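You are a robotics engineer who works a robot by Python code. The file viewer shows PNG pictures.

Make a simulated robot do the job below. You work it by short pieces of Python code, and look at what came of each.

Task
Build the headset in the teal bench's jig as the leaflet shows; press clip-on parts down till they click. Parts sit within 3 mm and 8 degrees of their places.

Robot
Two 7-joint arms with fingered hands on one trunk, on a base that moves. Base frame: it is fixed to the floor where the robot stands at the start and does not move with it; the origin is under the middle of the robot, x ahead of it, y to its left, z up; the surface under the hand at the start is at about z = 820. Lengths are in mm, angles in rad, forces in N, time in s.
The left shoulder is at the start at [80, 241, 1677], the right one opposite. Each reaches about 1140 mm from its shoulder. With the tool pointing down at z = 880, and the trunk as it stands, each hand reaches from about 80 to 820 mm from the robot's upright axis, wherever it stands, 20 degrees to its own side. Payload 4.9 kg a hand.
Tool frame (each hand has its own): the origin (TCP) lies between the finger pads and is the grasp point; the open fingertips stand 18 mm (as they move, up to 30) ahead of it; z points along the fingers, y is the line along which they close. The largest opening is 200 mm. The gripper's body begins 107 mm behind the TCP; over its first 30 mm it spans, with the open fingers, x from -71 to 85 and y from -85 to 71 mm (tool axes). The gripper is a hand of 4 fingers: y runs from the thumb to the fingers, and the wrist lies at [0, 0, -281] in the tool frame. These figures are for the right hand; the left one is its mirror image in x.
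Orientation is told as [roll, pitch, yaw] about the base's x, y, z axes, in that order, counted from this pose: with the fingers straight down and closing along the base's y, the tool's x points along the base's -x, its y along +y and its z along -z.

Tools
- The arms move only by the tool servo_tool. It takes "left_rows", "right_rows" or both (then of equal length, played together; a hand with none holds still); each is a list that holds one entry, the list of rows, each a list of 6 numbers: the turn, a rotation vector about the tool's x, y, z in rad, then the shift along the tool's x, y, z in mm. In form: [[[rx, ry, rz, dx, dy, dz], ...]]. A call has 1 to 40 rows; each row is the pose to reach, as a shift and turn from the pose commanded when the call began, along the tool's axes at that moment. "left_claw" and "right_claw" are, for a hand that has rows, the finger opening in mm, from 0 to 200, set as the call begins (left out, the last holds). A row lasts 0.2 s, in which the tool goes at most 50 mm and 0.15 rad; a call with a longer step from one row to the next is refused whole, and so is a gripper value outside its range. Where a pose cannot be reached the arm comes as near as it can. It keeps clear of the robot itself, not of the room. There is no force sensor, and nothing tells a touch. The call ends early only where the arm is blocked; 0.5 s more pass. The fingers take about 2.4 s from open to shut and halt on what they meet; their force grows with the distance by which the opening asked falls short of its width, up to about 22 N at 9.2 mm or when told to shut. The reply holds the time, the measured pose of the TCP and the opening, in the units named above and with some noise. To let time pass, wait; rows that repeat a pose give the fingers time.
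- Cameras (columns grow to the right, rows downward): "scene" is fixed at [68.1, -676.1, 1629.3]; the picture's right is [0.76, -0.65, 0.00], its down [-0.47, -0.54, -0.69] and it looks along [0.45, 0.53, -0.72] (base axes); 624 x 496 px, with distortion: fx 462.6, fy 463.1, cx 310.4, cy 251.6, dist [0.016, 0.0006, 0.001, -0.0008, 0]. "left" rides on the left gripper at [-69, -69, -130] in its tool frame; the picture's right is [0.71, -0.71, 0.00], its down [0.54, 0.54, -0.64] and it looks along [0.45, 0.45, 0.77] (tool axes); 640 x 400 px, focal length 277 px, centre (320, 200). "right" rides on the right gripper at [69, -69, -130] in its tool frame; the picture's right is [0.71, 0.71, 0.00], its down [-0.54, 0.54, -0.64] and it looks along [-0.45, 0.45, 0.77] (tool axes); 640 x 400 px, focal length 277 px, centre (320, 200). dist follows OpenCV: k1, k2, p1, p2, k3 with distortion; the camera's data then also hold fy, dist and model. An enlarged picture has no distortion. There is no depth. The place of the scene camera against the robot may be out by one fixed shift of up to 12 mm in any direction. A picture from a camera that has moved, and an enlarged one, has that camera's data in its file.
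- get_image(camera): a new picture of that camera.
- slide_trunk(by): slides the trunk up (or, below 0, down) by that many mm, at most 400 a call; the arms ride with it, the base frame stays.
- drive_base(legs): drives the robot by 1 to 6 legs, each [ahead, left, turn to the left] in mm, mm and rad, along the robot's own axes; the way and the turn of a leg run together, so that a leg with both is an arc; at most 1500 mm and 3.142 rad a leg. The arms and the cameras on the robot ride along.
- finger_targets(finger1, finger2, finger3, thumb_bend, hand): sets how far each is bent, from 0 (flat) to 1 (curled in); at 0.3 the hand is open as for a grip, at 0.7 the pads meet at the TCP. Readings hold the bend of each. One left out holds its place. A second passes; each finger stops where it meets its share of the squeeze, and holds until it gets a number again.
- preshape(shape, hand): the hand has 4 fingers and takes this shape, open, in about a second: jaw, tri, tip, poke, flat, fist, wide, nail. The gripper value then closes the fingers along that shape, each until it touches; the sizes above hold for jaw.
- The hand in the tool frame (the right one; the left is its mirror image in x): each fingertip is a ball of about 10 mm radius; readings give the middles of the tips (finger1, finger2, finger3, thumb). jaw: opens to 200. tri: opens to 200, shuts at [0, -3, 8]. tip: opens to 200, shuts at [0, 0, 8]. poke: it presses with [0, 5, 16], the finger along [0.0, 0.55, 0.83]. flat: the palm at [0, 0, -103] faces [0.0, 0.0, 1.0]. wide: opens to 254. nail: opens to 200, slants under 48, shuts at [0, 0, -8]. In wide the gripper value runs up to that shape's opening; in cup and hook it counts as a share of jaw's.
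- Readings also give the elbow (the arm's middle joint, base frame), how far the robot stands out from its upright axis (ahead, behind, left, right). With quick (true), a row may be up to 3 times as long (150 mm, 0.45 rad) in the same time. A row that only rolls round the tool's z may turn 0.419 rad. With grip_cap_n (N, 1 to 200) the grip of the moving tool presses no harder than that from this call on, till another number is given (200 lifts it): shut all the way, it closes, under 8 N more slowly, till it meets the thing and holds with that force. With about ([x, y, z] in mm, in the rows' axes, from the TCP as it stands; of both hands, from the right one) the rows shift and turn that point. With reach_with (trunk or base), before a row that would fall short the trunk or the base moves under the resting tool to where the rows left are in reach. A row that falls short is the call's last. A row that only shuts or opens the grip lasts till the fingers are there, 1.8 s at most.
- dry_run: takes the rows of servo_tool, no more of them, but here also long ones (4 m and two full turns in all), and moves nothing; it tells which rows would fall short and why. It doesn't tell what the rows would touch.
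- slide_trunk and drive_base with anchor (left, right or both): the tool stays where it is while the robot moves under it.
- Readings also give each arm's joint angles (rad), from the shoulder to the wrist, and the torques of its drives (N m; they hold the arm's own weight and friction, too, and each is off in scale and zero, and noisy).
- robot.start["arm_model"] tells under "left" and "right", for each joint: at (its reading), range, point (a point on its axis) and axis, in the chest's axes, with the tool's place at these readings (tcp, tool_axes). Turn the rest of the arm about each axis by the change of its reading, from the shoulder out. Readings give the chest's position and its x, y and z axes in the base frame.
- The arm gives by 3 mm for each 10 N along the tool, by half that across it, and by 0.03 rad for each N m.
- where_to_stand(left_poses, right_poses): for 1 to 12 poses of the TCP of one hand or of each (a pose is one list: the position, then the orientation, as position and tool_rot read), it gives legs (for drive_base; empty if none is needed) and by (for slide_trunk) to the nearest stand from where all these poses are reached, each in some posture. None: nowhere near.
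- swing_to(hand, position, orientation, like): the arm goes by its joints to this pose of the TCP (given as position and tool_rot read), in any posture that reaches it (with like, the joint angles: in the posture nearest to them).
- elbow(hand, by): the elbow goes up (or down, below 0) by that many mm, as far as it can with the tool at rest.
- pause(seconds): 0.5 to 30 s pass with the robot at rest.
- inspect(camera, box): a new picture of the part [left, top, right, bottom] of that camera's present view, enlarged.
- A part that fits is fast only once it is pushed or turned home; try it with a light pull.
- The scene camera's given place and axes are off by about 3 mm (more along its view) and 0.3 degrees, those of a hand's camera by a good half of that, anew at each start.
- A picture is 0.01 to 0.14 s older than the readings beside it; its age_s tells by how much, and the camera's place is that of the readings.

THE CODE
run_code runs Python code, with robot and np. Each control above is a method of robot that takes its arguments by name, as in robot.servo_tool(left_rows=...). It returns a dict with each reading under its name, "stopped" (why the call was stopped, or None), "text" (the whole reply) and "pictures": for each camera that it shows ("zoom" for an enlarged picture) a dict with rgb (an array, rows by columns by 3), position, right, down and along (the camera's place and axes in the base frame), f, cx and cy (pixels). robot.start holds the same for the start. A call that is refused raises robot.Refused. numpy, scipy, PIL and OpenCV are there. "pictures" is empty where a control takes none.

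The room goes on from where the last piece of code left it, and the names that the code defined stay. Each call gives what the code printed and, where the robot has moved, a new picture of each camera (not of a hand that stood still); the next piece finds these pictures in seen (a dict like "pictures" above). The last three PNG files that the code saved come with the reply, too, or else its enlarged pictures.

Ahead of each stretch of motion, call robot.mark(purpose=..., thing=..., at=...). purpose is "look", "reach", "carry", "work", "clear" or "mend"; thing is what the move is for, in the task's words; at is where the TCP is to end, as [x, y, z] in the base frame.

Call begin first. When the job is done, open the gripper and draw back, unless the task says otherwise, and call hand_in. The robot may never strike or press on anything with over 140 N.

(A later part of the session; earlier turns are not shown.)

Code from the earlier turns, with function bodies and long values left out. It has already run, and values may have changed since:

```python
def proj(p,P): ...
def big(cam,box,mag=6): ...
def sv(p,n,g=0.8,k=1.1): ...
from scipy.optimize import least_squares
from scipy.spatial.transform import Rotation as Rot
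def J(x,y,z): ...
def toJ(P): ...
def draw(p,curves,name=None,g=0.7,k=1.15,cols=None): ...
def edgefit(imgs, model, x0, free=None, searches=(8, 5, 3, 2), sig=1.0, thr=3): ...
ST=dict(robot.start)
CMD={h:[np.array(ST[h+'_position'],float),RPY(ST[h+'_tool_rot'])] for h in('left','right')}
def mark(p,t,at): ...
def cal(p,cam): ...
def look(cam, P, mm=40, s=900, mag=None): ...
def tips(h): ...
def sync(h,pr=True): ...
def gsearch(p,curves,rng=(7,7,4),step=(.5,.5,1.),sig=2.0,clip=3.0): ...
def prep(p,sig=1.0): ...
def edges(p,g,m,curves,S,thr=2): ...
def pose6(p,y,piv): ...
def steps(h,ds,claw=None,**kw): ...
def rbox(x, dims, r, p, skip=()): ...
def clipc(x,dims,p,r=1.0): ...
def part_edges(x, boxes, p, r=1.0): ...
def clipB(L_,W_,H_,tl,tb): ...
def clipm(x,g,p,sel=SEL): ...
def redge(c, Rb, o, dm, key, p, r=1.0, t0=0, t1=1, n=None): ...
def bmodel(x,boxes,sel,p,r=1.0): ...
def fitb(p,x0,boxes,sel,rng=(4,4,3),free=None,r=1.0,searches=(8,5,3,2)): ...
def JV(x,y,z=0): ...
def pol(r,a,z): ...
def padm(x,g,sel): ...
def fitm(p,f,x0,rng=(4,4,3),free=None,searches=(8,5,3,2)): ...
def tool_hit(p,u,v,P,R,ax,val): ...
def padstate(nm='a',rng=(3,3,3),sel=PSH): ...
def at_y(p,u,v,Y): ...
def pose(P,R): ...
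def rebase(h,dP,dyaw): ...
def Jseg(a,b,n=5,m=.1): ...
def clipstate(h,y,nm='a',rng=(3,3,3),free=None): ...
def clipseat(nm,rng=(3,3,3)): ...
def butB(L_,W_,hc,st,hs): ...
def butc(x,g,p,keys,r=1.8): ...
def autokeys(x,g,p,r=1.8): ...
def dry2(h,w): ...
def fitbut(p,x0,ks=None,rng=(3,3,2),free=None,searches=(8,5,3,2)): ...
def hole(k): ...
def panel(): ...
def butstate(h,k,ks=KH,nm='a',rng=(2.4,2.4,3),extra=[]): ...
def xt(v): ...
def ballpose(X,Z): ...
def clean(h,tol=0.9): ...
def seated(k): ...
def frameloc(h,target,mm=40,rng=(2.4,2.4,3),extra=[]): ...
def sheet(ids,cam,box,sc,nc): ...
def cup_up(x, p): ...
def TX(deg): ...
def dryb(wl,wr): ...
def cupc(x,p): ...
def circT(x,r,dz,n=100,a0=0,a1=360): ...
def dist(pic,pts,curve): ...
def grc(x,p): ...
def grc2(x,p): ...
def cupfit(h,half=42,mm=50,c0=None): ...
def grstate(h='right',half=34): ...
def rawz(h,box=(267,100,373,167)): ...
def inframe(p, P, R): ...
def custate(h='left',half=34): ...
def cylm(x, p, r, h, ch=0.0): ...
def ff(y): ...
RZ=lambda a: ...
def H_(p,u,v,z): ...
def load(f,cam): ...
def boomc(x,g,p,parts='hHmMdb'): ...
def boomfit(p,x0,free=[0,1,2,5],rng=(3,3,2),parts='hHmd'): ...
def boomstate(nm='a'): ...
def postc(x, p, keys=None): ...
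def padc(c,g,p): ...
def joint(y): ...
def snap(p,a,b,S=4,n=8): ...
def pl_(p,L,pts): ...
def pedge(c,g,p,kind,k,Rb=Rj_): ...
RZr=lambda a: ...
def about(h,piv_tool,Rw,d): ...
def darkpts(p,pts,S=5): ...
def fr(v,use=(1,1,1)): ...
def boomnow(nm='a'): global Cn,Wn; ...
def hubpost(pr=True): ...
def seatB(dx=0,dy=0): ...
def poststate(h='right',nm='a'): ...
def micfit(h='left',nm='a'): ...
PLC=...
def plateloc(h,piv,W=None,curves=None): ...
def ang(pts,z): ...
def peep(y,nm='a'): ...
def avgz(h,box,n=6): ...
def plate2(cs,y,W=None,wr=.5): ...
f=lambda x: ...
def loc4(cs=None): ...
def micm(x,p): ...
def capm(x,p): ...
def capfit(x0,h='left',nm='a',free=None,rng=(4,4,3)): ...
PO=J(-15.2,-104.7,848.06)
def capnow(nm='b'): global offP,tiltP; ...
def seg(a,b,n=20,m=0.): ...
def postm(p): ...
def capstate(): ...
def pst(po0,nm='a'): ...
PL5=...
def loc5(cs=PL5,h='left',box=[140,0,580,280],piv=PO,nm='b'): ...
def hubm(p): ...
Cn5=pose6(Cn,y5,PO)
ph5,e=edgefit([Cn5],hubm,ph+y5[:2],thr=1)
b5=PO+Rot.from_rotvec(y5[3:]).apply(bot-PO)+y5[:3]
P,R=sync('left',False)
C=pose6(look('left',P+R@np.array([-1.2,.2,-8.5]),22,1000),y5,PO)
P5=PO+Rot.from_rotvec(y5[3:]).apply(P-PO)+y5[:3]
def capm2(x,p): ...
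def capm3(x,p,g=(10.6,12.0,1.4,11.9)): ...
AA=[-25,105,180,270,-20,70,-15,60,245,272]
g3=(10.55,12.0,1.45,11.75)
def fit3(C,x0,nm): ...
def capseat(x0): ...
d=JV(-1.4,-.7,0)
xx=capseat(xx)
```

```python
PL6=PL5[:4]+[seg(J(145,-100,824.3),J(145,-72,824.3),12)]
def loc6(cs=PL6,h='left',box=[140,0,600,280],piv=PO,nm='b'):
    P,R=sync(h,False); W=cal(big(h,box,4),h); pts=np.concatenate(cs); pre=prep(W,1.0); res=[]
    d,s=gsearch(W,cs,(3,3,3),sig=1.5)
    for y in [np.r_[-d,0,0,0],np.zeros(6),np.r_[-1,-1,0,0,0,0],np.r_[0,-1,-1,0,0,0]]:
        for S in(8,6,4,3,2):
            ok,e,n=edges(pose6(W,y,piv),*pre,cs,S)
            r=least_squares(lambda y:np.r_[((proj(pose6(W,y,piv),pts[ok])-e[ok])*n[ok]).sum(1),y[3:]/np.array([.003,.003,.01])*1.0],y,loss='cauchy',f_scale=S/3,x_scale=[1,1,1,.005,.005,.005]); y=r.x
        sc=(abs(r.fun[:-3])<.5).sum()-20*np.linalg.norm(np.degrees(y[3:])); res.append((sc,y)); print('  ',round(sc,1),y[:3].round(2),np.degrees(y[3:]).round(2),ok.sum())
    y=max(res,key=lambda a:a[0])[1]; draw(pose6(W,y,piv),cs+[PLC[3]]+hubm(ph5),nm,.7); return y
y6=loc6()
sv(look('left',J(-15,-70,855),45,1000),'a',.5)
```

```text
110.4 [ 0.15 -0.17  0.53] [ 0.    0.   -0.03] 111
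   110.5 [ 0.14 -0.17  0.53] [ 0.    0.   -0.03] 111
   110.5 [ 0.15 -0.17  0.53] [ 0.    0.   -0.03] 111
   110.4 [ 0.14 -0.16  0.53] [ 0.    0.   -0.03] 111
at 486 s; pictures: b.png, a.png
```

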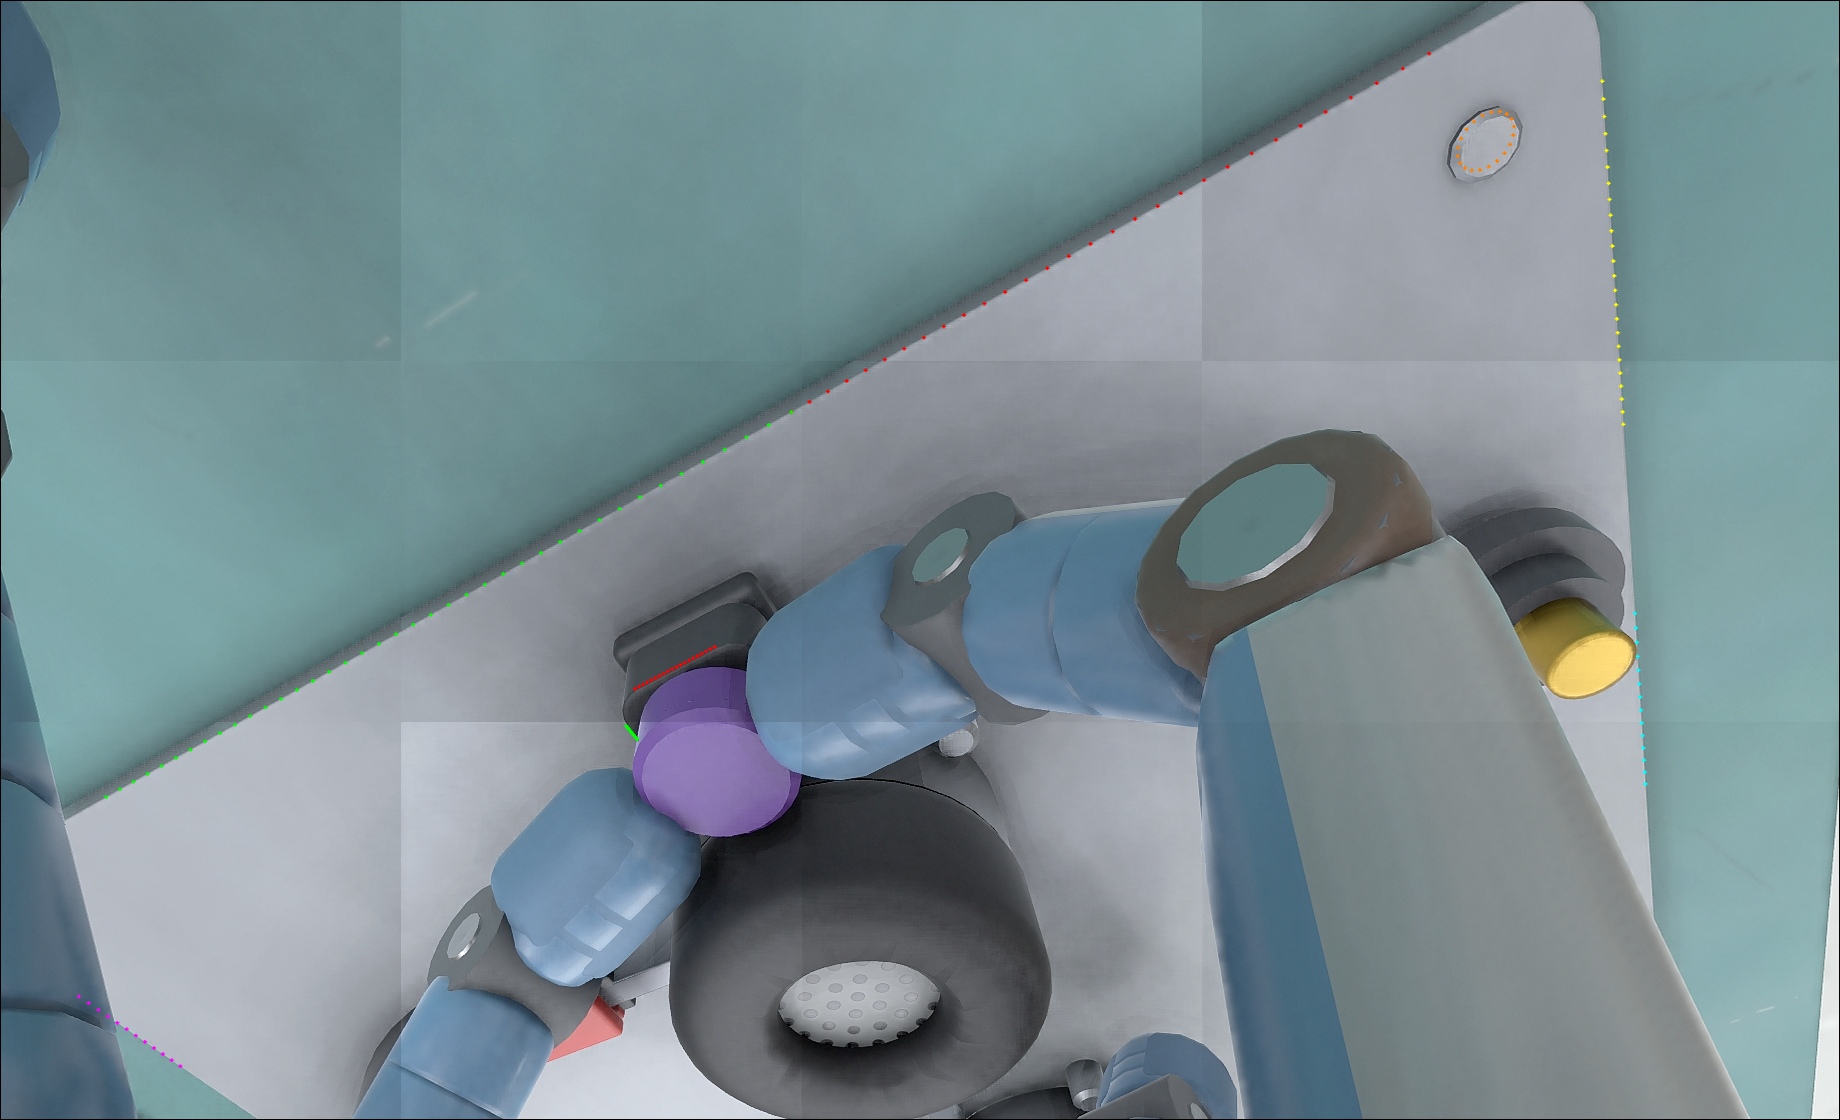

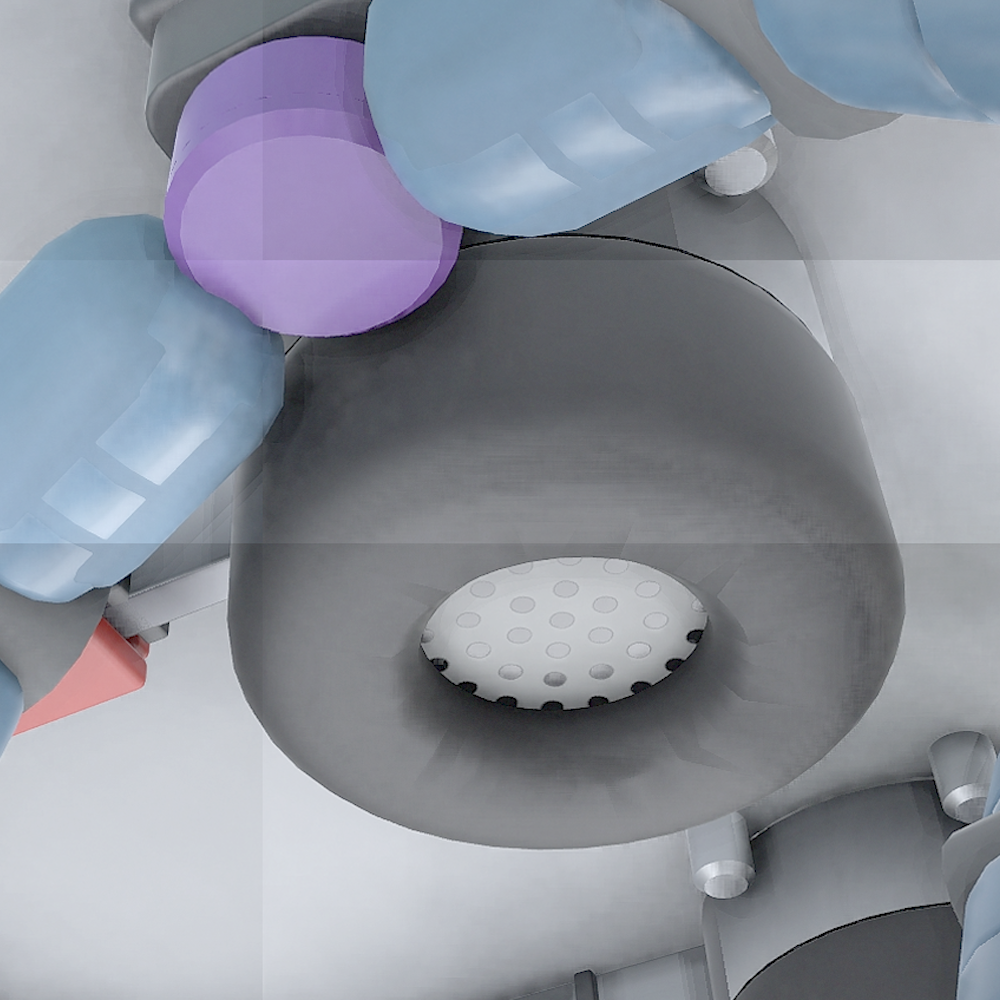

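```python
def capseat(x0,y5=None):
    import os
    P,R=sync('left',False); y5=loc6(nm='b') if y5 is None else y5
    P5=PO+Rot.from_rotvec(y5[3:]).apply(P-PO)+y5[:3]
    C=pose6(look('left',P+R@np.array([-1.2,.2,-6.5]),24,1000),y5,PO)
    best=None
    for k in (1,.5,0):
        xs=np.r_[P5+R@np.array([-1.0,.6,-8.6]),x0[3:5]*k]; d,s=gsearch(C,capm3(xs,C,g3),(2,2,1)); xs[:3]+=d
        for i in range(2): xs,e=edgefit([C],lambda x:capm3(x,C,g3),xs,thr=.7,searches=(8,6,4,3))
        if best is None or e[1]>best[0]: best=(e[1],xs)
    xx,bot=fit3(C,best[1],'a'); t=R.T@(xx[:3]-P5); print('in tool',t.round(2),'TCP',toJ(P5).round(2),'true-cmd',(P5-CMD['left'][0]).round(2))
    ft=np.array(ST['left_fingertips']); ym=(ft[1,1]+ft[3,1])/2
    v=xx[:3]-C['position']; 
    for yy in (0.3,0.9):
        k=(yy-t[1])/(R.T@v)[1]; print('  if y_tool=',yy,'top',toJ(xx[:3]+k*v).round(2),'bottom',toJ(bot+k*v).round(2),'tool',(R.T@(xx[:3]+k*v-P5)).round(2))
    draw(C,capm3(xx,C,g3)+hubm(ph5),'a',.55)
    if os.path.exists('b.png'): os.remove('b.png')
    return xx
AA=[-25,105,215,270,-20,70,-15,60,245,272]
xx=capseat(xx,y6)
```

```text
top [ -15.05 -104.3   855.27] normal [ 2.1 -1.6] bottom [ -15.5  -103.97  843.39] (0.58, 96, 143)
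in tool [-0.47  1.51 -7.54] TCP [ -16.6  -104.23  847.72] true-cmd [-3.13  0.09  0.32]
  if y_tool= 0.3 top [ -15.93 -105.77  857.38] bottom [ -16.38 -105.44  845.49] tool [-1.67  0.3  -9.65]
  if y_tool= 0.9 top [ -15.5  -105.05  856.34] bottom [ -15.94 -104.72  844.45] tool [-1.08  0.9  -8.61]
at 486 s; pictures: a.png
```

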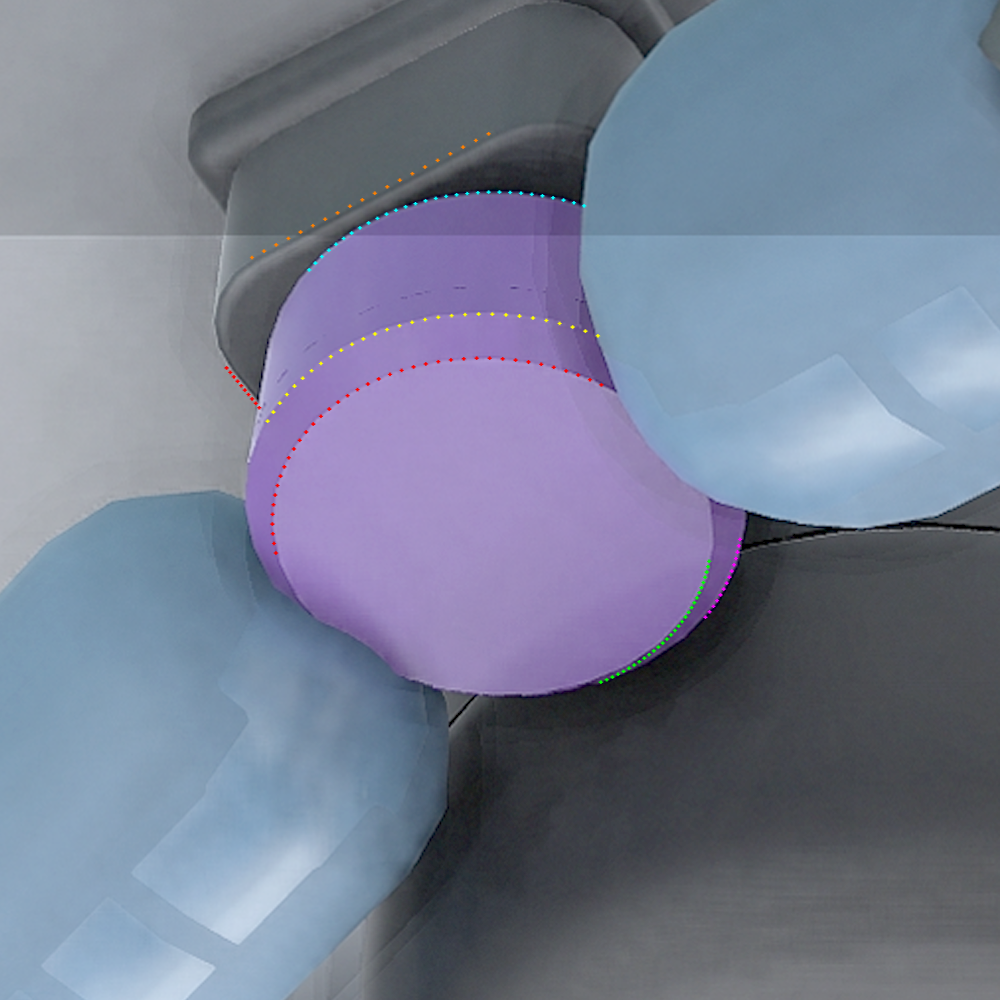

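```python
d=JV(.2,.4,0)
steps('left',[d*.5+[0,0,-1.5],d+[0,0,-3],d+[0,0,-4.6]])
xx=capseat(xx); tips('left')
```

```text
left t 487.0 pos [ 421.4 -108.2  845.7] rot [  0.4   -0.06 -83.31] err [-1.6  1.4  2.9] [-0.01 -0.41 -0.25] w 21.3 stop None
   107.5 [0.42 0.46 1.16] [ 0.12  0.03 -0.03] 110
   107.5 [0.42 0.46 1.16] [ 0.12  0.03 -0.03] 110
   107.7 [0.42 0.46 1.16] [ 0.11  0.03 -0.02] 110
   -0.0 [ 1569802.86 -1477592.48  3332457.38] [ 0.  0. -0.] 0
top [ -15.56 -103.87  853.93] normal [-1.5 -1.3] bottom [ -15.25 -103.59  842.04] (0.6, 94, 141)
in tool [-0.47  0.47 -9.25] TCP [ -16.09 -103.55  844.67] true-cmd [-2.78  0.31  1.87]
  if y_tool= 0.3 top [ -15.69 -104.08  854.23] bottom [ -15.38 -103.81  842.34] tool [-0.64  0.3  -9.56]
  if y_tool= 0.9 top [ -15.25 -103.34  853.19] bottom [ -14.94 -103.07  841.29] tool [-0.04  0.9  -8.51]
left w 21.3 [[-114.5, 0.6, 7.4], [0.3, 18.4, -9.2], [124.1, -0.2, 4.0], [0.5, -18.3, -8.9]] [0.26, 0.72, 0.19, 0.61]
at 487 s; pictures: scene, left, a.png
```

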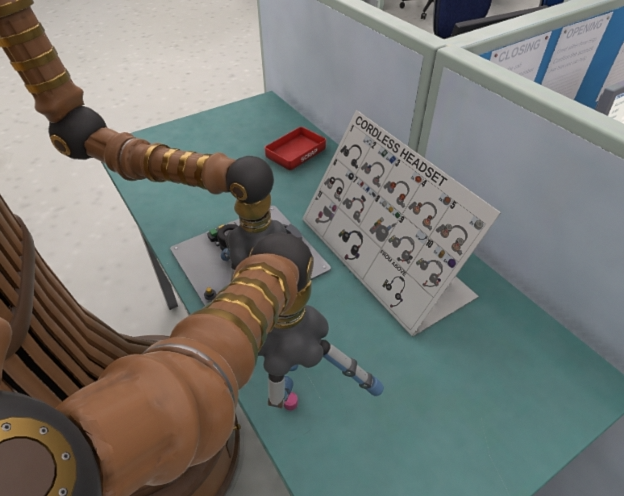

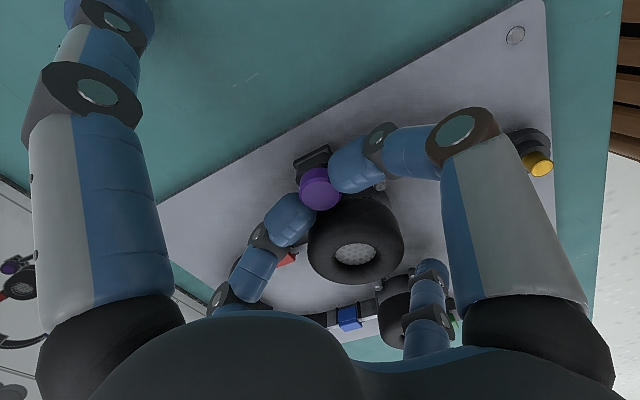

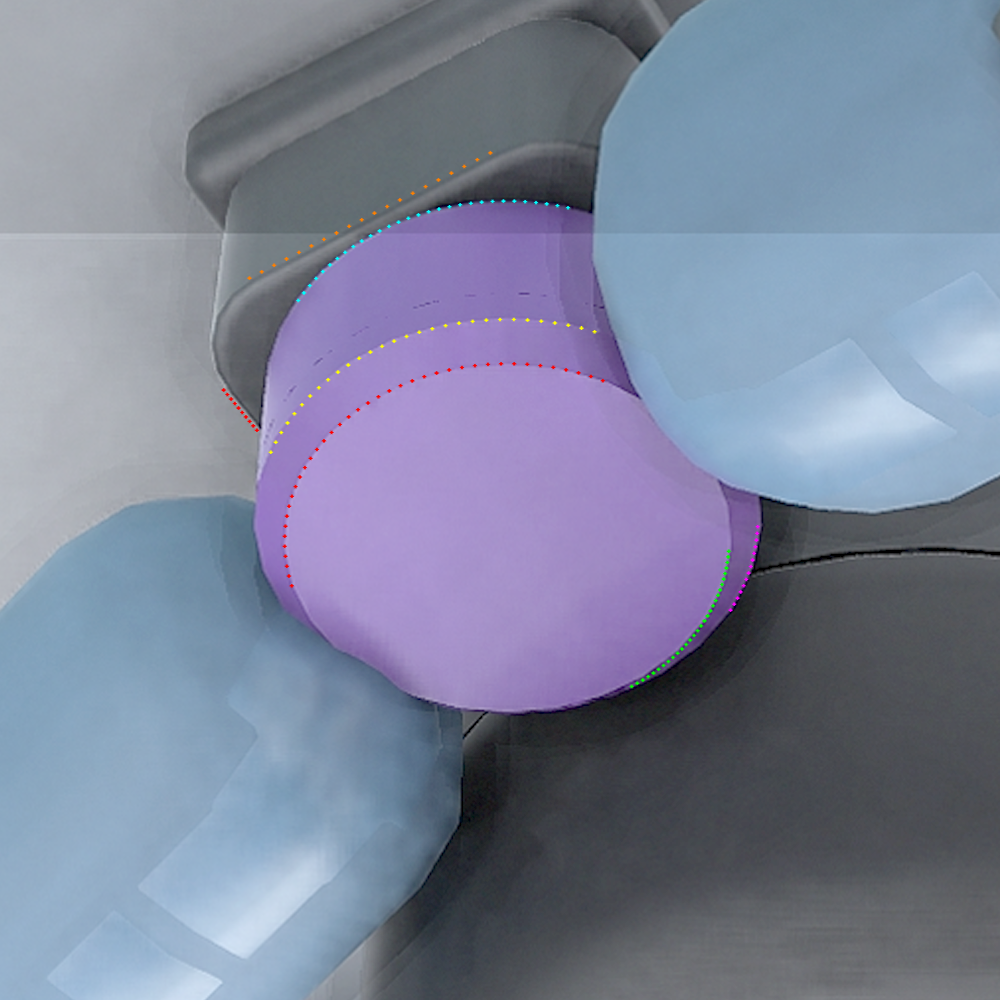

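```python
mark('work','purple cap',PO+[0,0,-6])
steps('left',[[0,0,0]],claw=0,grip_cap_n=20)
steps('left',[[0,0,-2],[0,0,-4],[0,0,-6],[0,0,-7.5],[0,0,-7.5]])
xx=capseat(xx); tips('left')
```

```text
left t 487.7 pos [ 421.7 -108.2  845.5] rot [  0.4   -0.06 -83.31] err [-1.3  1.4  2.7] [-0.01 -0.41 -0.25] w 20.1 stop None
left t 488.8 pos [ 420.5 -107.7  842.2] rot [  0.46  -0.29 -83.37] err [-2.5  1.9  6.9] [-0.23 -0.49 -0.31] w 22.1 stop None
   106.3 [ 0.9  -1.41  0.06] [ 0.11  0.03 -0.06] 109
   106.3 [ 0.9  -1.41  0.06] [ 0.11  0.03 -0.06] 109
   75.5 [ 0.1  -1.45  0.54] [ 0.    0.   -0.08] 77
   106.2 [ 0.9  -1.41  0.06] [ 0.12  0.03 -0.06] 109
top [ -14.83 -103.95  853.84] normal [-1.3 -1.6] bottom [ -14.55 -103.63  841.94] (0.71, 89, 140)
in tool [ -0.12   0.91 -11.87] TCP [ -15.65 -104.11  841.96] true-cmd [-2.43 -0.3   6.66]
  if y_tool= 0.3 top [ -15.27 -104.7   854.87] bottom [ -15.   -104.38  842.98] tool [ -0.74   0.3  -12.91]
  if y_tool= 0.9 top [ -14.83 -103.97  853.86] bottom [ -14.56 -103.64  841.97] tool [ -0.14   0.9  -11.9 ]
left w 22.1 [[-114.8, 0.5, 5.8], [1.1, 19.5, -9.5], [116.5, -0.1, 6.0], [0.5, -17.6, -10.1]] [0.26, 0.73, 0.26, 0.61]
at 489 s; pictures: scene, a.png
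```

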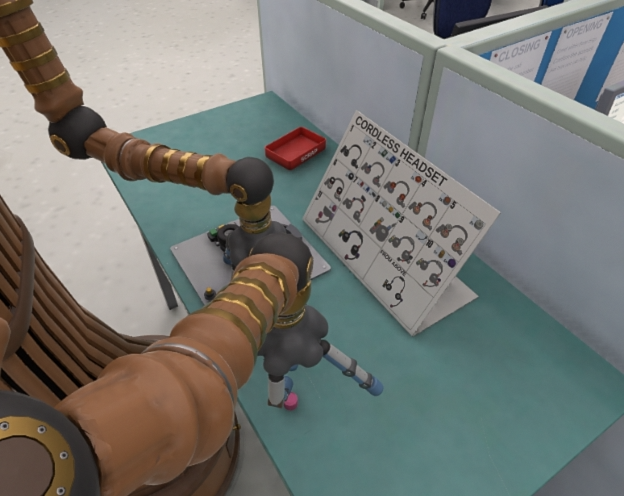

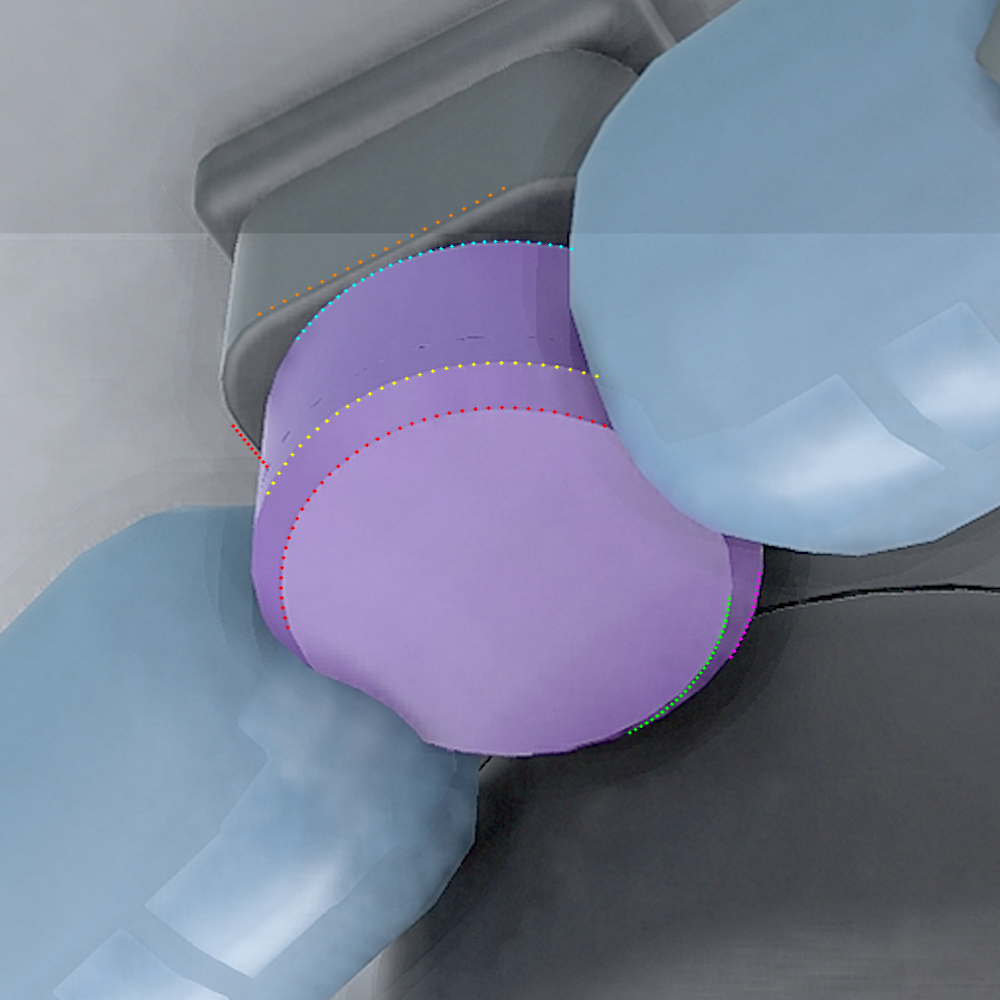

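```python
mark('work','purple cap',PO+[0,0,-1])
steps('left',[[0,0,4],[0,0,8],[0,0,10.5],[0,0,12]])
xx=capseat(xx); tips('left')
```

```text
left t 489.9 pos [ 420.4 -108.8  848.3] rot [  0.34   0.   -83.31] err [-2.6  0.8  1. ] [ 0.04 -0.34 -0.25] w 20.1 stop None
   106.3 [ 0.88 -0.73  0.29] [0.06 0.03 0.06] 108
   106.3 [ 0.88 -0.73  0.29] [0.06 0.03 0.05] 108
   76.2 [-0.55 -0.85  1.22] [-0.   -0.    0.04] 77
   106.2 [ 0.89 -0.74  0.3 ] [0.06 0.03 0.06] 108
top [ -15.21 -103.65  857.44] normal [-1.3 -0.8] bottom [ -14.95 -103.48  845.55] (0.75, 93, 142)
in tool [-0.24  0.95 -9.35] TCP [ -16.14 -103.66  848.09] true-cmd [-2.85  0.22  0.79]
  if y_tool= 0.3 top [ -15.69 -104.45  858.57] bottom [ -15.42 -104.28  846.68] tool [ -0.9    0.3  -10.48]
  if y_tool= 0.9 top [ -15.25 -103.72  857.54] bottom [ -14.99 -103.55  845.64] tool [-0.3   0.9  -9.44]
left w 20.1 [[-114.8, 0.5, 5.8], [0.8, 18.6, -9.0], [116.5, -0.1, 6.0], [0.5, -17.8, -8.8]] [0.26, 0.72, 0.26, 0.61]
at 490 s; pictures: scene, left, a.png
```

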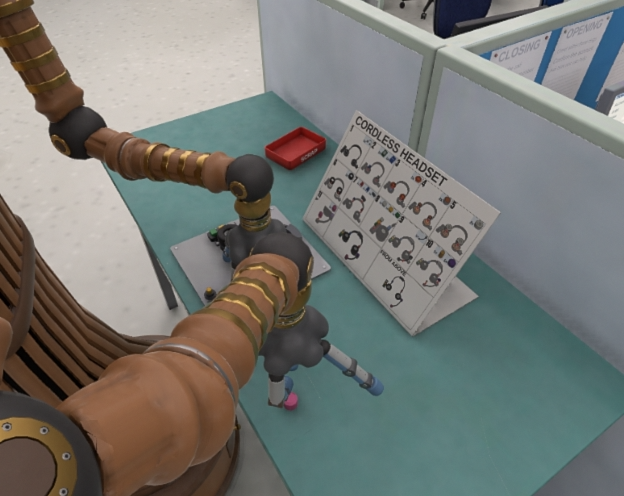

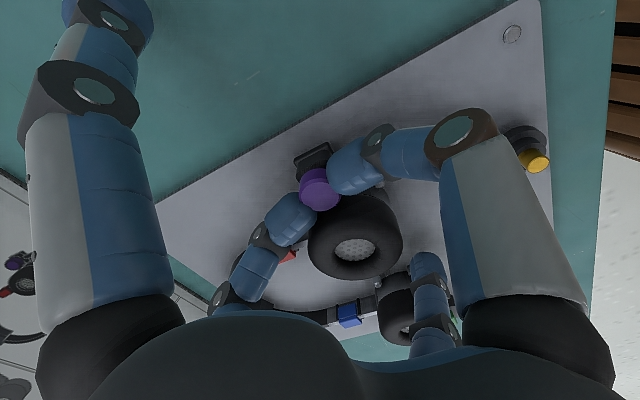

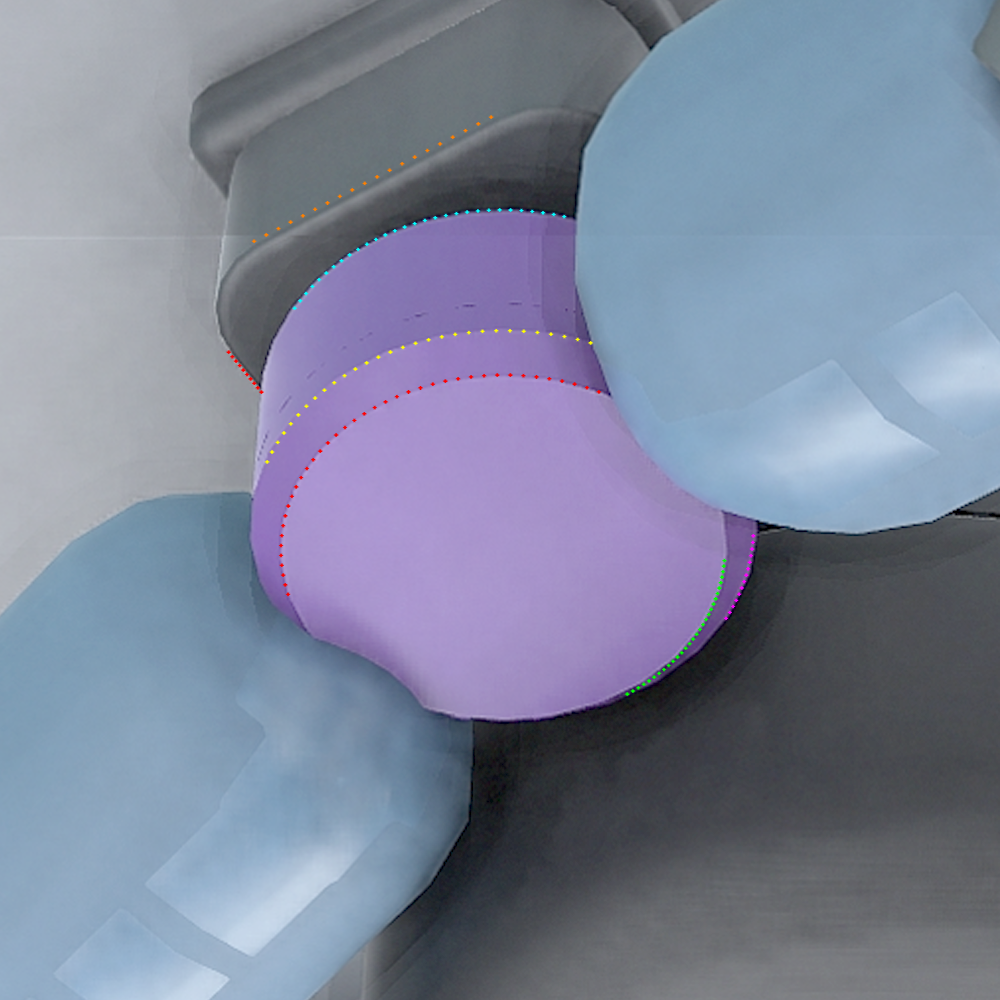

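```python
mark('work','purple cap',PO+[0,0,14])
steps('left',[[0,0,-2],[0,0,-3.6]])
steps('left',[[0,0,.3],[0,0,.8],JV(0,-.3,5),JV(.4,-.6,11),JV(.8,-.8,17)],claw=30,grip_cap_n=20)
tips('left')
def capseat2(x0,nm='a',h='left'):
    import os
    P,R=sync(h,False); y5=loc6(nm='b'); os.remove('b.png')
    P5=PO+Rot.from_rotvec(y5[3:]).apply(P-PO)+y5[:3]
    C=pose6(look(h,PO,26,1000),y5,PO)
    xs=np.r_[x0[:3],0,0]; d,s=gsearch(C,capm3(xs,C,g3),(2,2,1)); xs[:3]+=d
    xx,bot=fit3(C,xs,nm); print('TCP',toJ(P5).round(2),'true-cmd',(P5-CMD[h][0]).round(2)); draw(C,capm3(xx,C,g3)+hubm(ph5),nm,.55); return xx,C
xc,Cc0=capseat2(J(-15.2,-103.7,853.9))
```

```text
left t 490.7 pos [ 419.9 -106.1  845.8] rot [  0.34   0.   -83.31] err [-3.1  3.5  2.1] [ 0.04 -0.34 -0.25] w 20.1 stop None
left t 492.9 pos [ 421.6 -109.   862.5] rot [  0.34   0.   -83.31] err [-2.   1.6  1.8] [ 0.04 -0.34 -0.25] w 30.3 stop None
left w 30.3 [[-145.5, 0.8, -13.7], [0.2, 24.9, -7.2], [146.2, 0.2, -13.8], [-0.2, -24.6, -7.9]] [0.0, 0.7, 0.0, 0.59]
   112.7 [ 0.32  0.42 -0.64] [-0.01 -0.    0.01] 115
   112.8 [ 0.33  0.41 -0.62] [-0.   -0.    0.01] 115
   112.6 [ 0.33  0.4  -0.62] [0.01 0.01 0.02] 114
   112.8 [ 0.33  0.41 -0.63] [0.   0.   0.01] 115
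top [ -15.58 -103.42  853.69] normal [-1.2 -1.3] bottom [ -15.33 -103.15  841.79] (0.63, 101, 141)
TCP [ -15.37 -104.87  861.37] true-cmd [-2.94 -0.19  0.67]
at 493 s; pictures: scene, left, a.png
```

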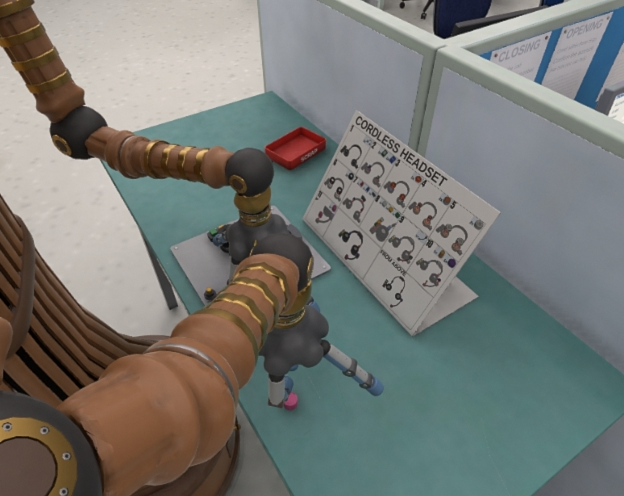

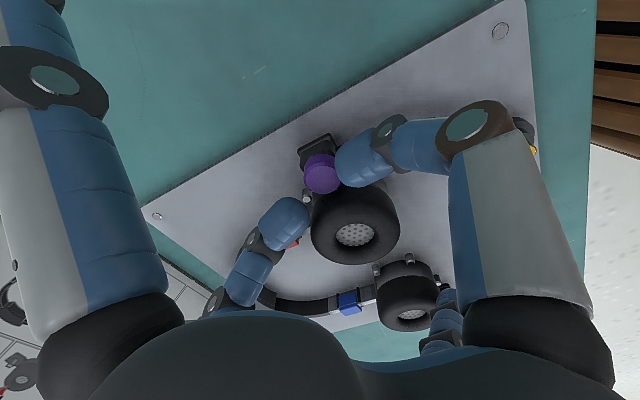

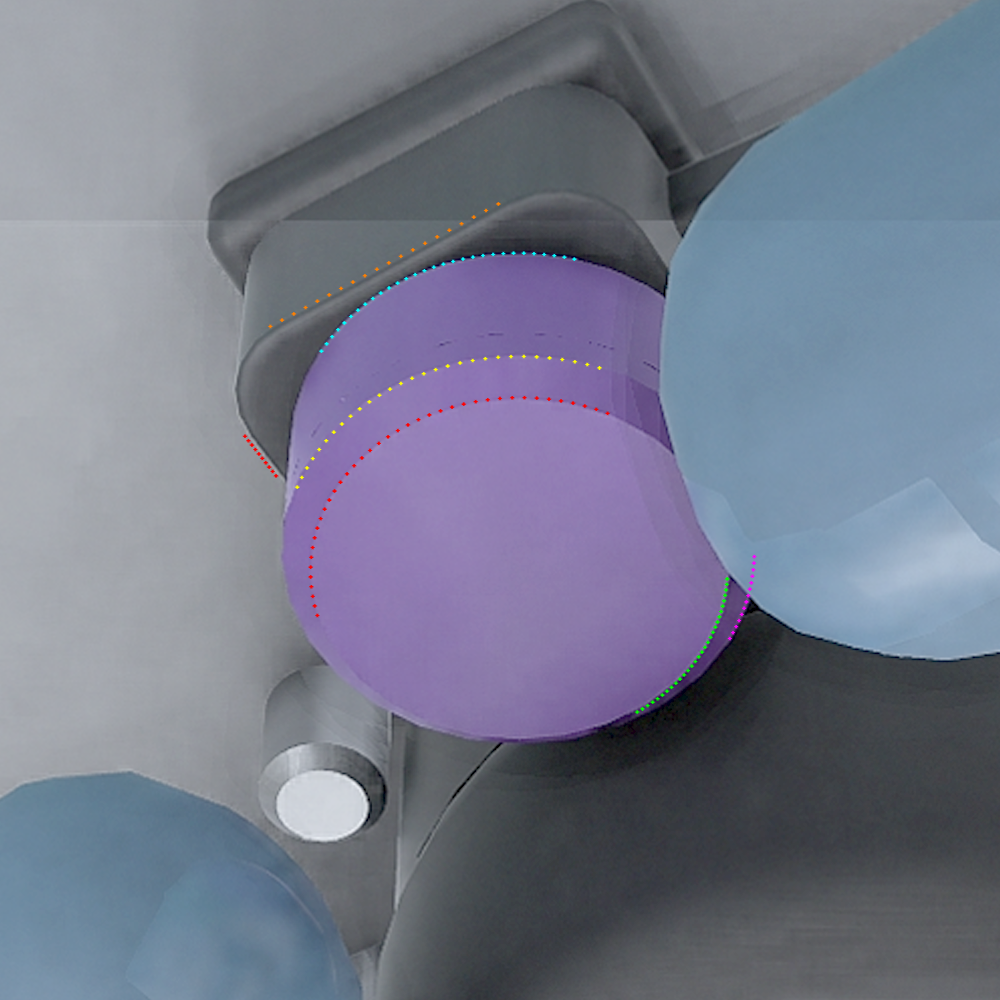

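```python
mark('work','purple cap',PO+[0,0,7])
steps('left',[[0,0,0]],claw=0,grip_cap_n=22); tips('left')
d=JV(0.1,.7,0)
steps('left',[d+[0,0,-4],d+[0,0,-7.5],d+[0,0,-11],d+[0,0,-14],d+[0,0,-14]])
tips('left')
y6=loc6(); P,R=sync('left',False); P5=PO+Rot.from_rotvec(y6[3:]).apply(P-PO)+y6[:3]; print(toJ(P5),P5-CMD['left'][0])
C=pose6(look('left',PO,26,1000),y6,PO); draw(C,capm3(xc,C,g3)[3:4]+hubm(ph5),'a',.55)
```

```text
left t 494.6 pos [ 421.5 -109.   862.2] rot [  0.34   0.   -83.31] err [-2.1  1.6  1.5] [ 0.04 -0.34 -0.25] w 0.1 stop None
left w 0.1 [[-145.7, 0.4, -11.6], [-0.4, 9.1, -9.3], [144.1, 0.2, -12.2], [0.0, -6.1, -9.0]] [0.0, 0.75, 0.0, 0.87]
left t 496.1 pos [ 421.5 -108.7  856.2] rot [  0.46  -0.29 -83.25] err [-2.3  1.2  9.5] [-0.23 -0.49 -0.19] w 0.1 stop None
left w 0.1 [[-114.5, -0.9, 5.9], [-0.4, 9.1, -9.3], [121.6, 0.0, 4.1], [0.3, -5.2, -9.0]] [0.26, 0.75, 0.22, 0.87]
   114.5 [1.6  0.   0.53] [ 0.03  0.02 -0.07] 116
   80.5 [ 0.05 -0.15  1.65] [ 0.    0.   -0.07] 82
   30.0 [   4.09 -124.12  367.42] [-0. -0. -0.] 31
   -0.0 [ -68.8    62.94 -155.93] [ 0.  0. -0.] 0
[ -14.566 -103.687  854.586] [-2.174  0.196  7.886]
at 496 s; pictures: scene, left, b.png, a.png
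```

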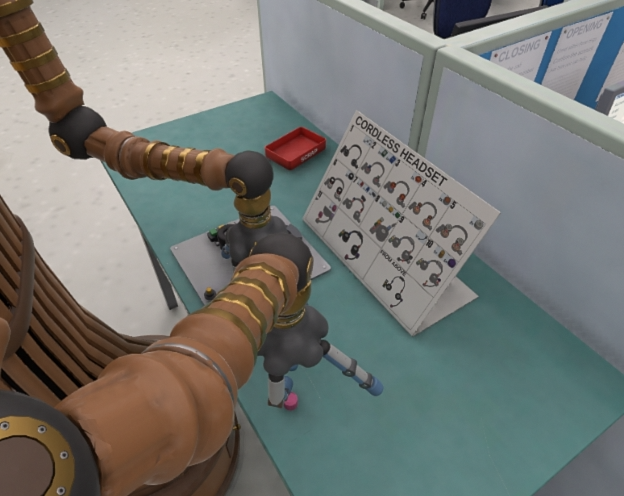

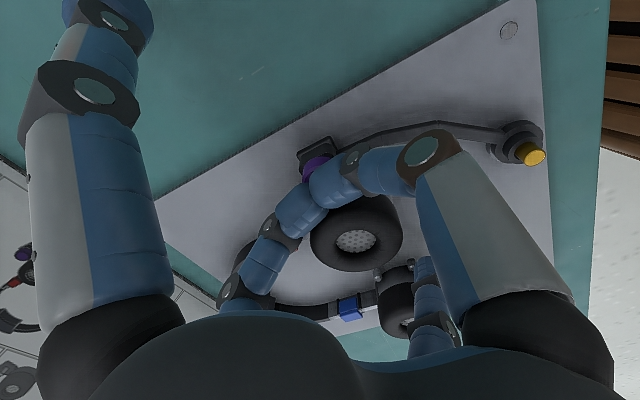

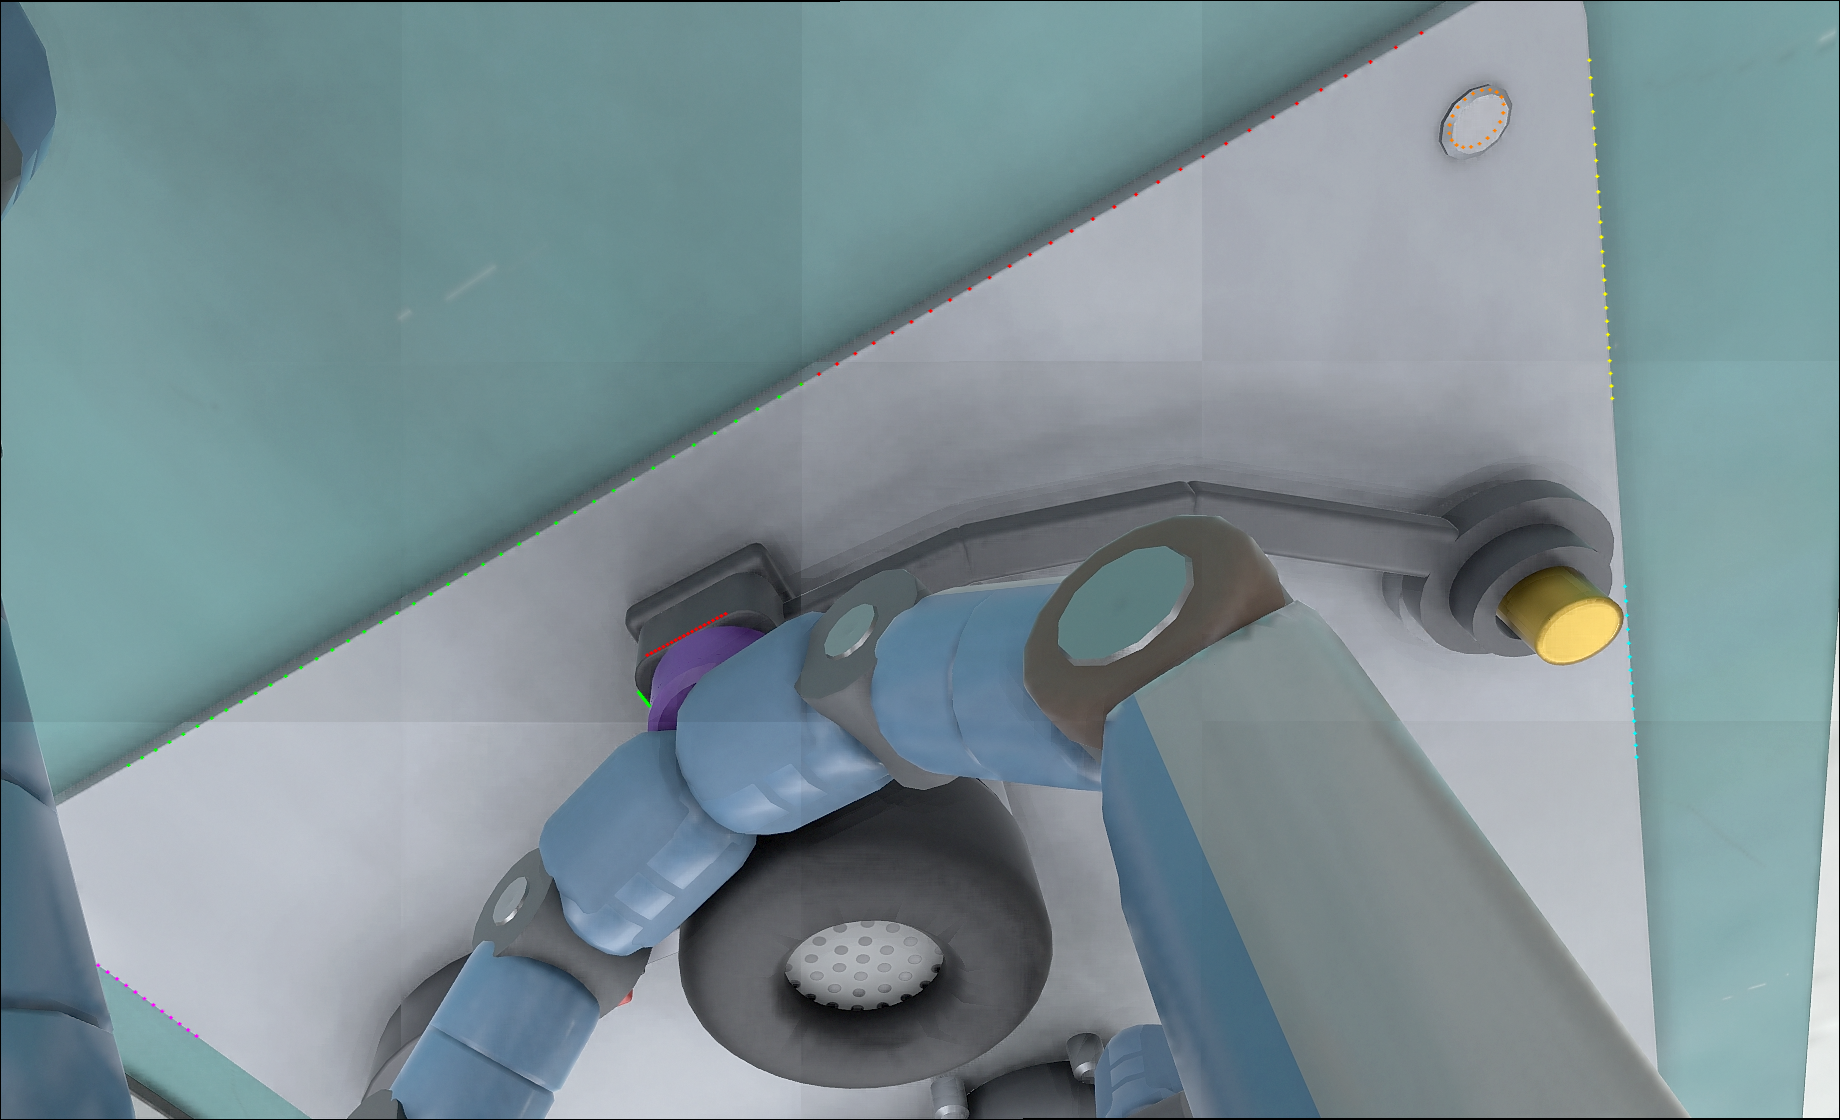

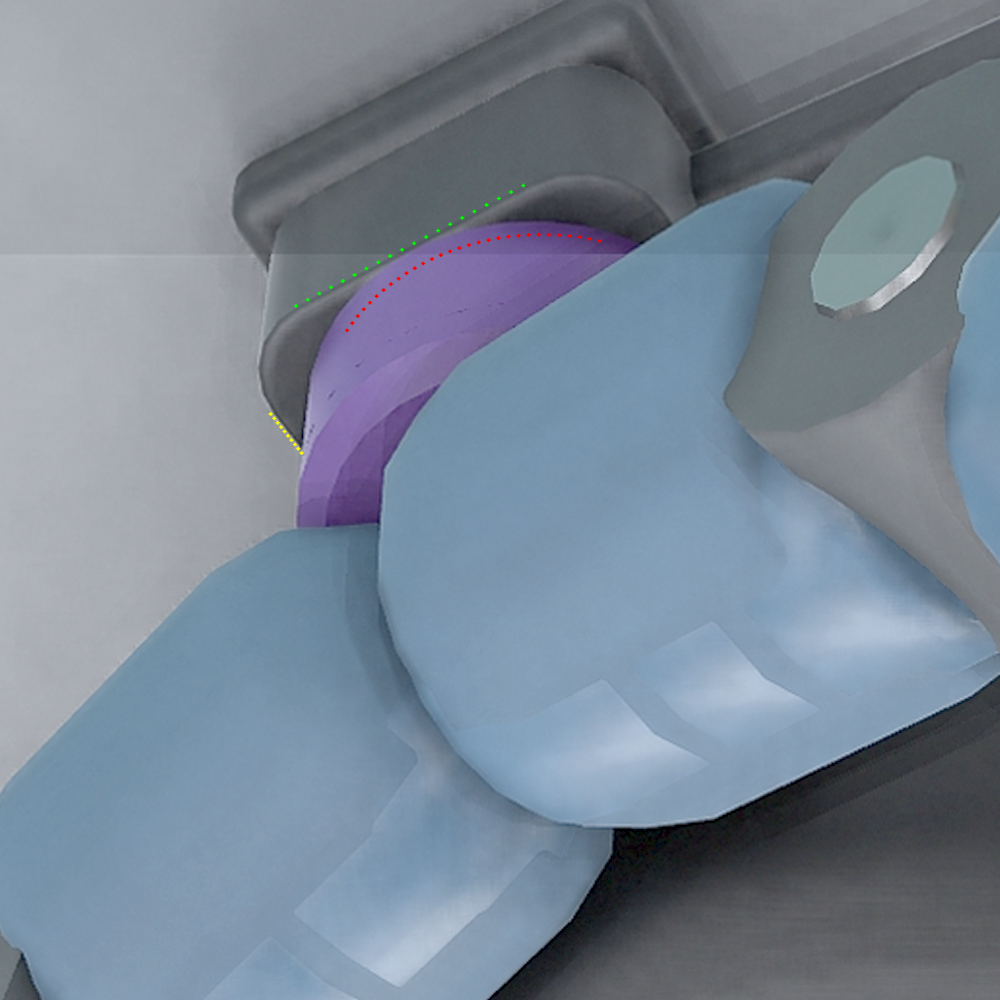

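```python
mark('clear','purple cap',PO+[0,0,32])
steps('left',[[0,0,8],[0,0,18],JV(0,-1,32)])
y6=loc6(PL6,box=[140,0,600,280]); P,R=sync('left',False); P5=PO+Rot.from_rotvec(y6[3:]).apply(P-PO)+y6[:3]; print(toJ(P5),P5-CMD['left'][0])
C=pose6(look('left',PO,26,1000),y6,PO); draw(C,capm3(xc,C,g3)+hubm(ph5),'a',.55)
```

```text
left t 497.1 pos [ 421.1 -108.2  879.7] rot [  0.34  -0.17 -83.25] err [-2.6  2.7  1. ] [-0.13 -0.36 -0.19] w 0.1 stop None
   109.7 [ 1.26 -3.09 -0.41] [-0.06 -0.02  0.03] 111
   62.7 [-0.85 -0.96  1.77] [-0.   -0.    0.07] 70
   42.0 [-53.84  -7.99  47.28] [ 0.   -0.    0.15] 52
   80.3 [ 1.4  -1.71 -0.42] [-0.21 -0.04  0.1 ] 99
[ -15.33  -104.872  879.627] [-2.957  0.119  0.927]
at 497 s; pictures: scene, left, b.png, a.png
```

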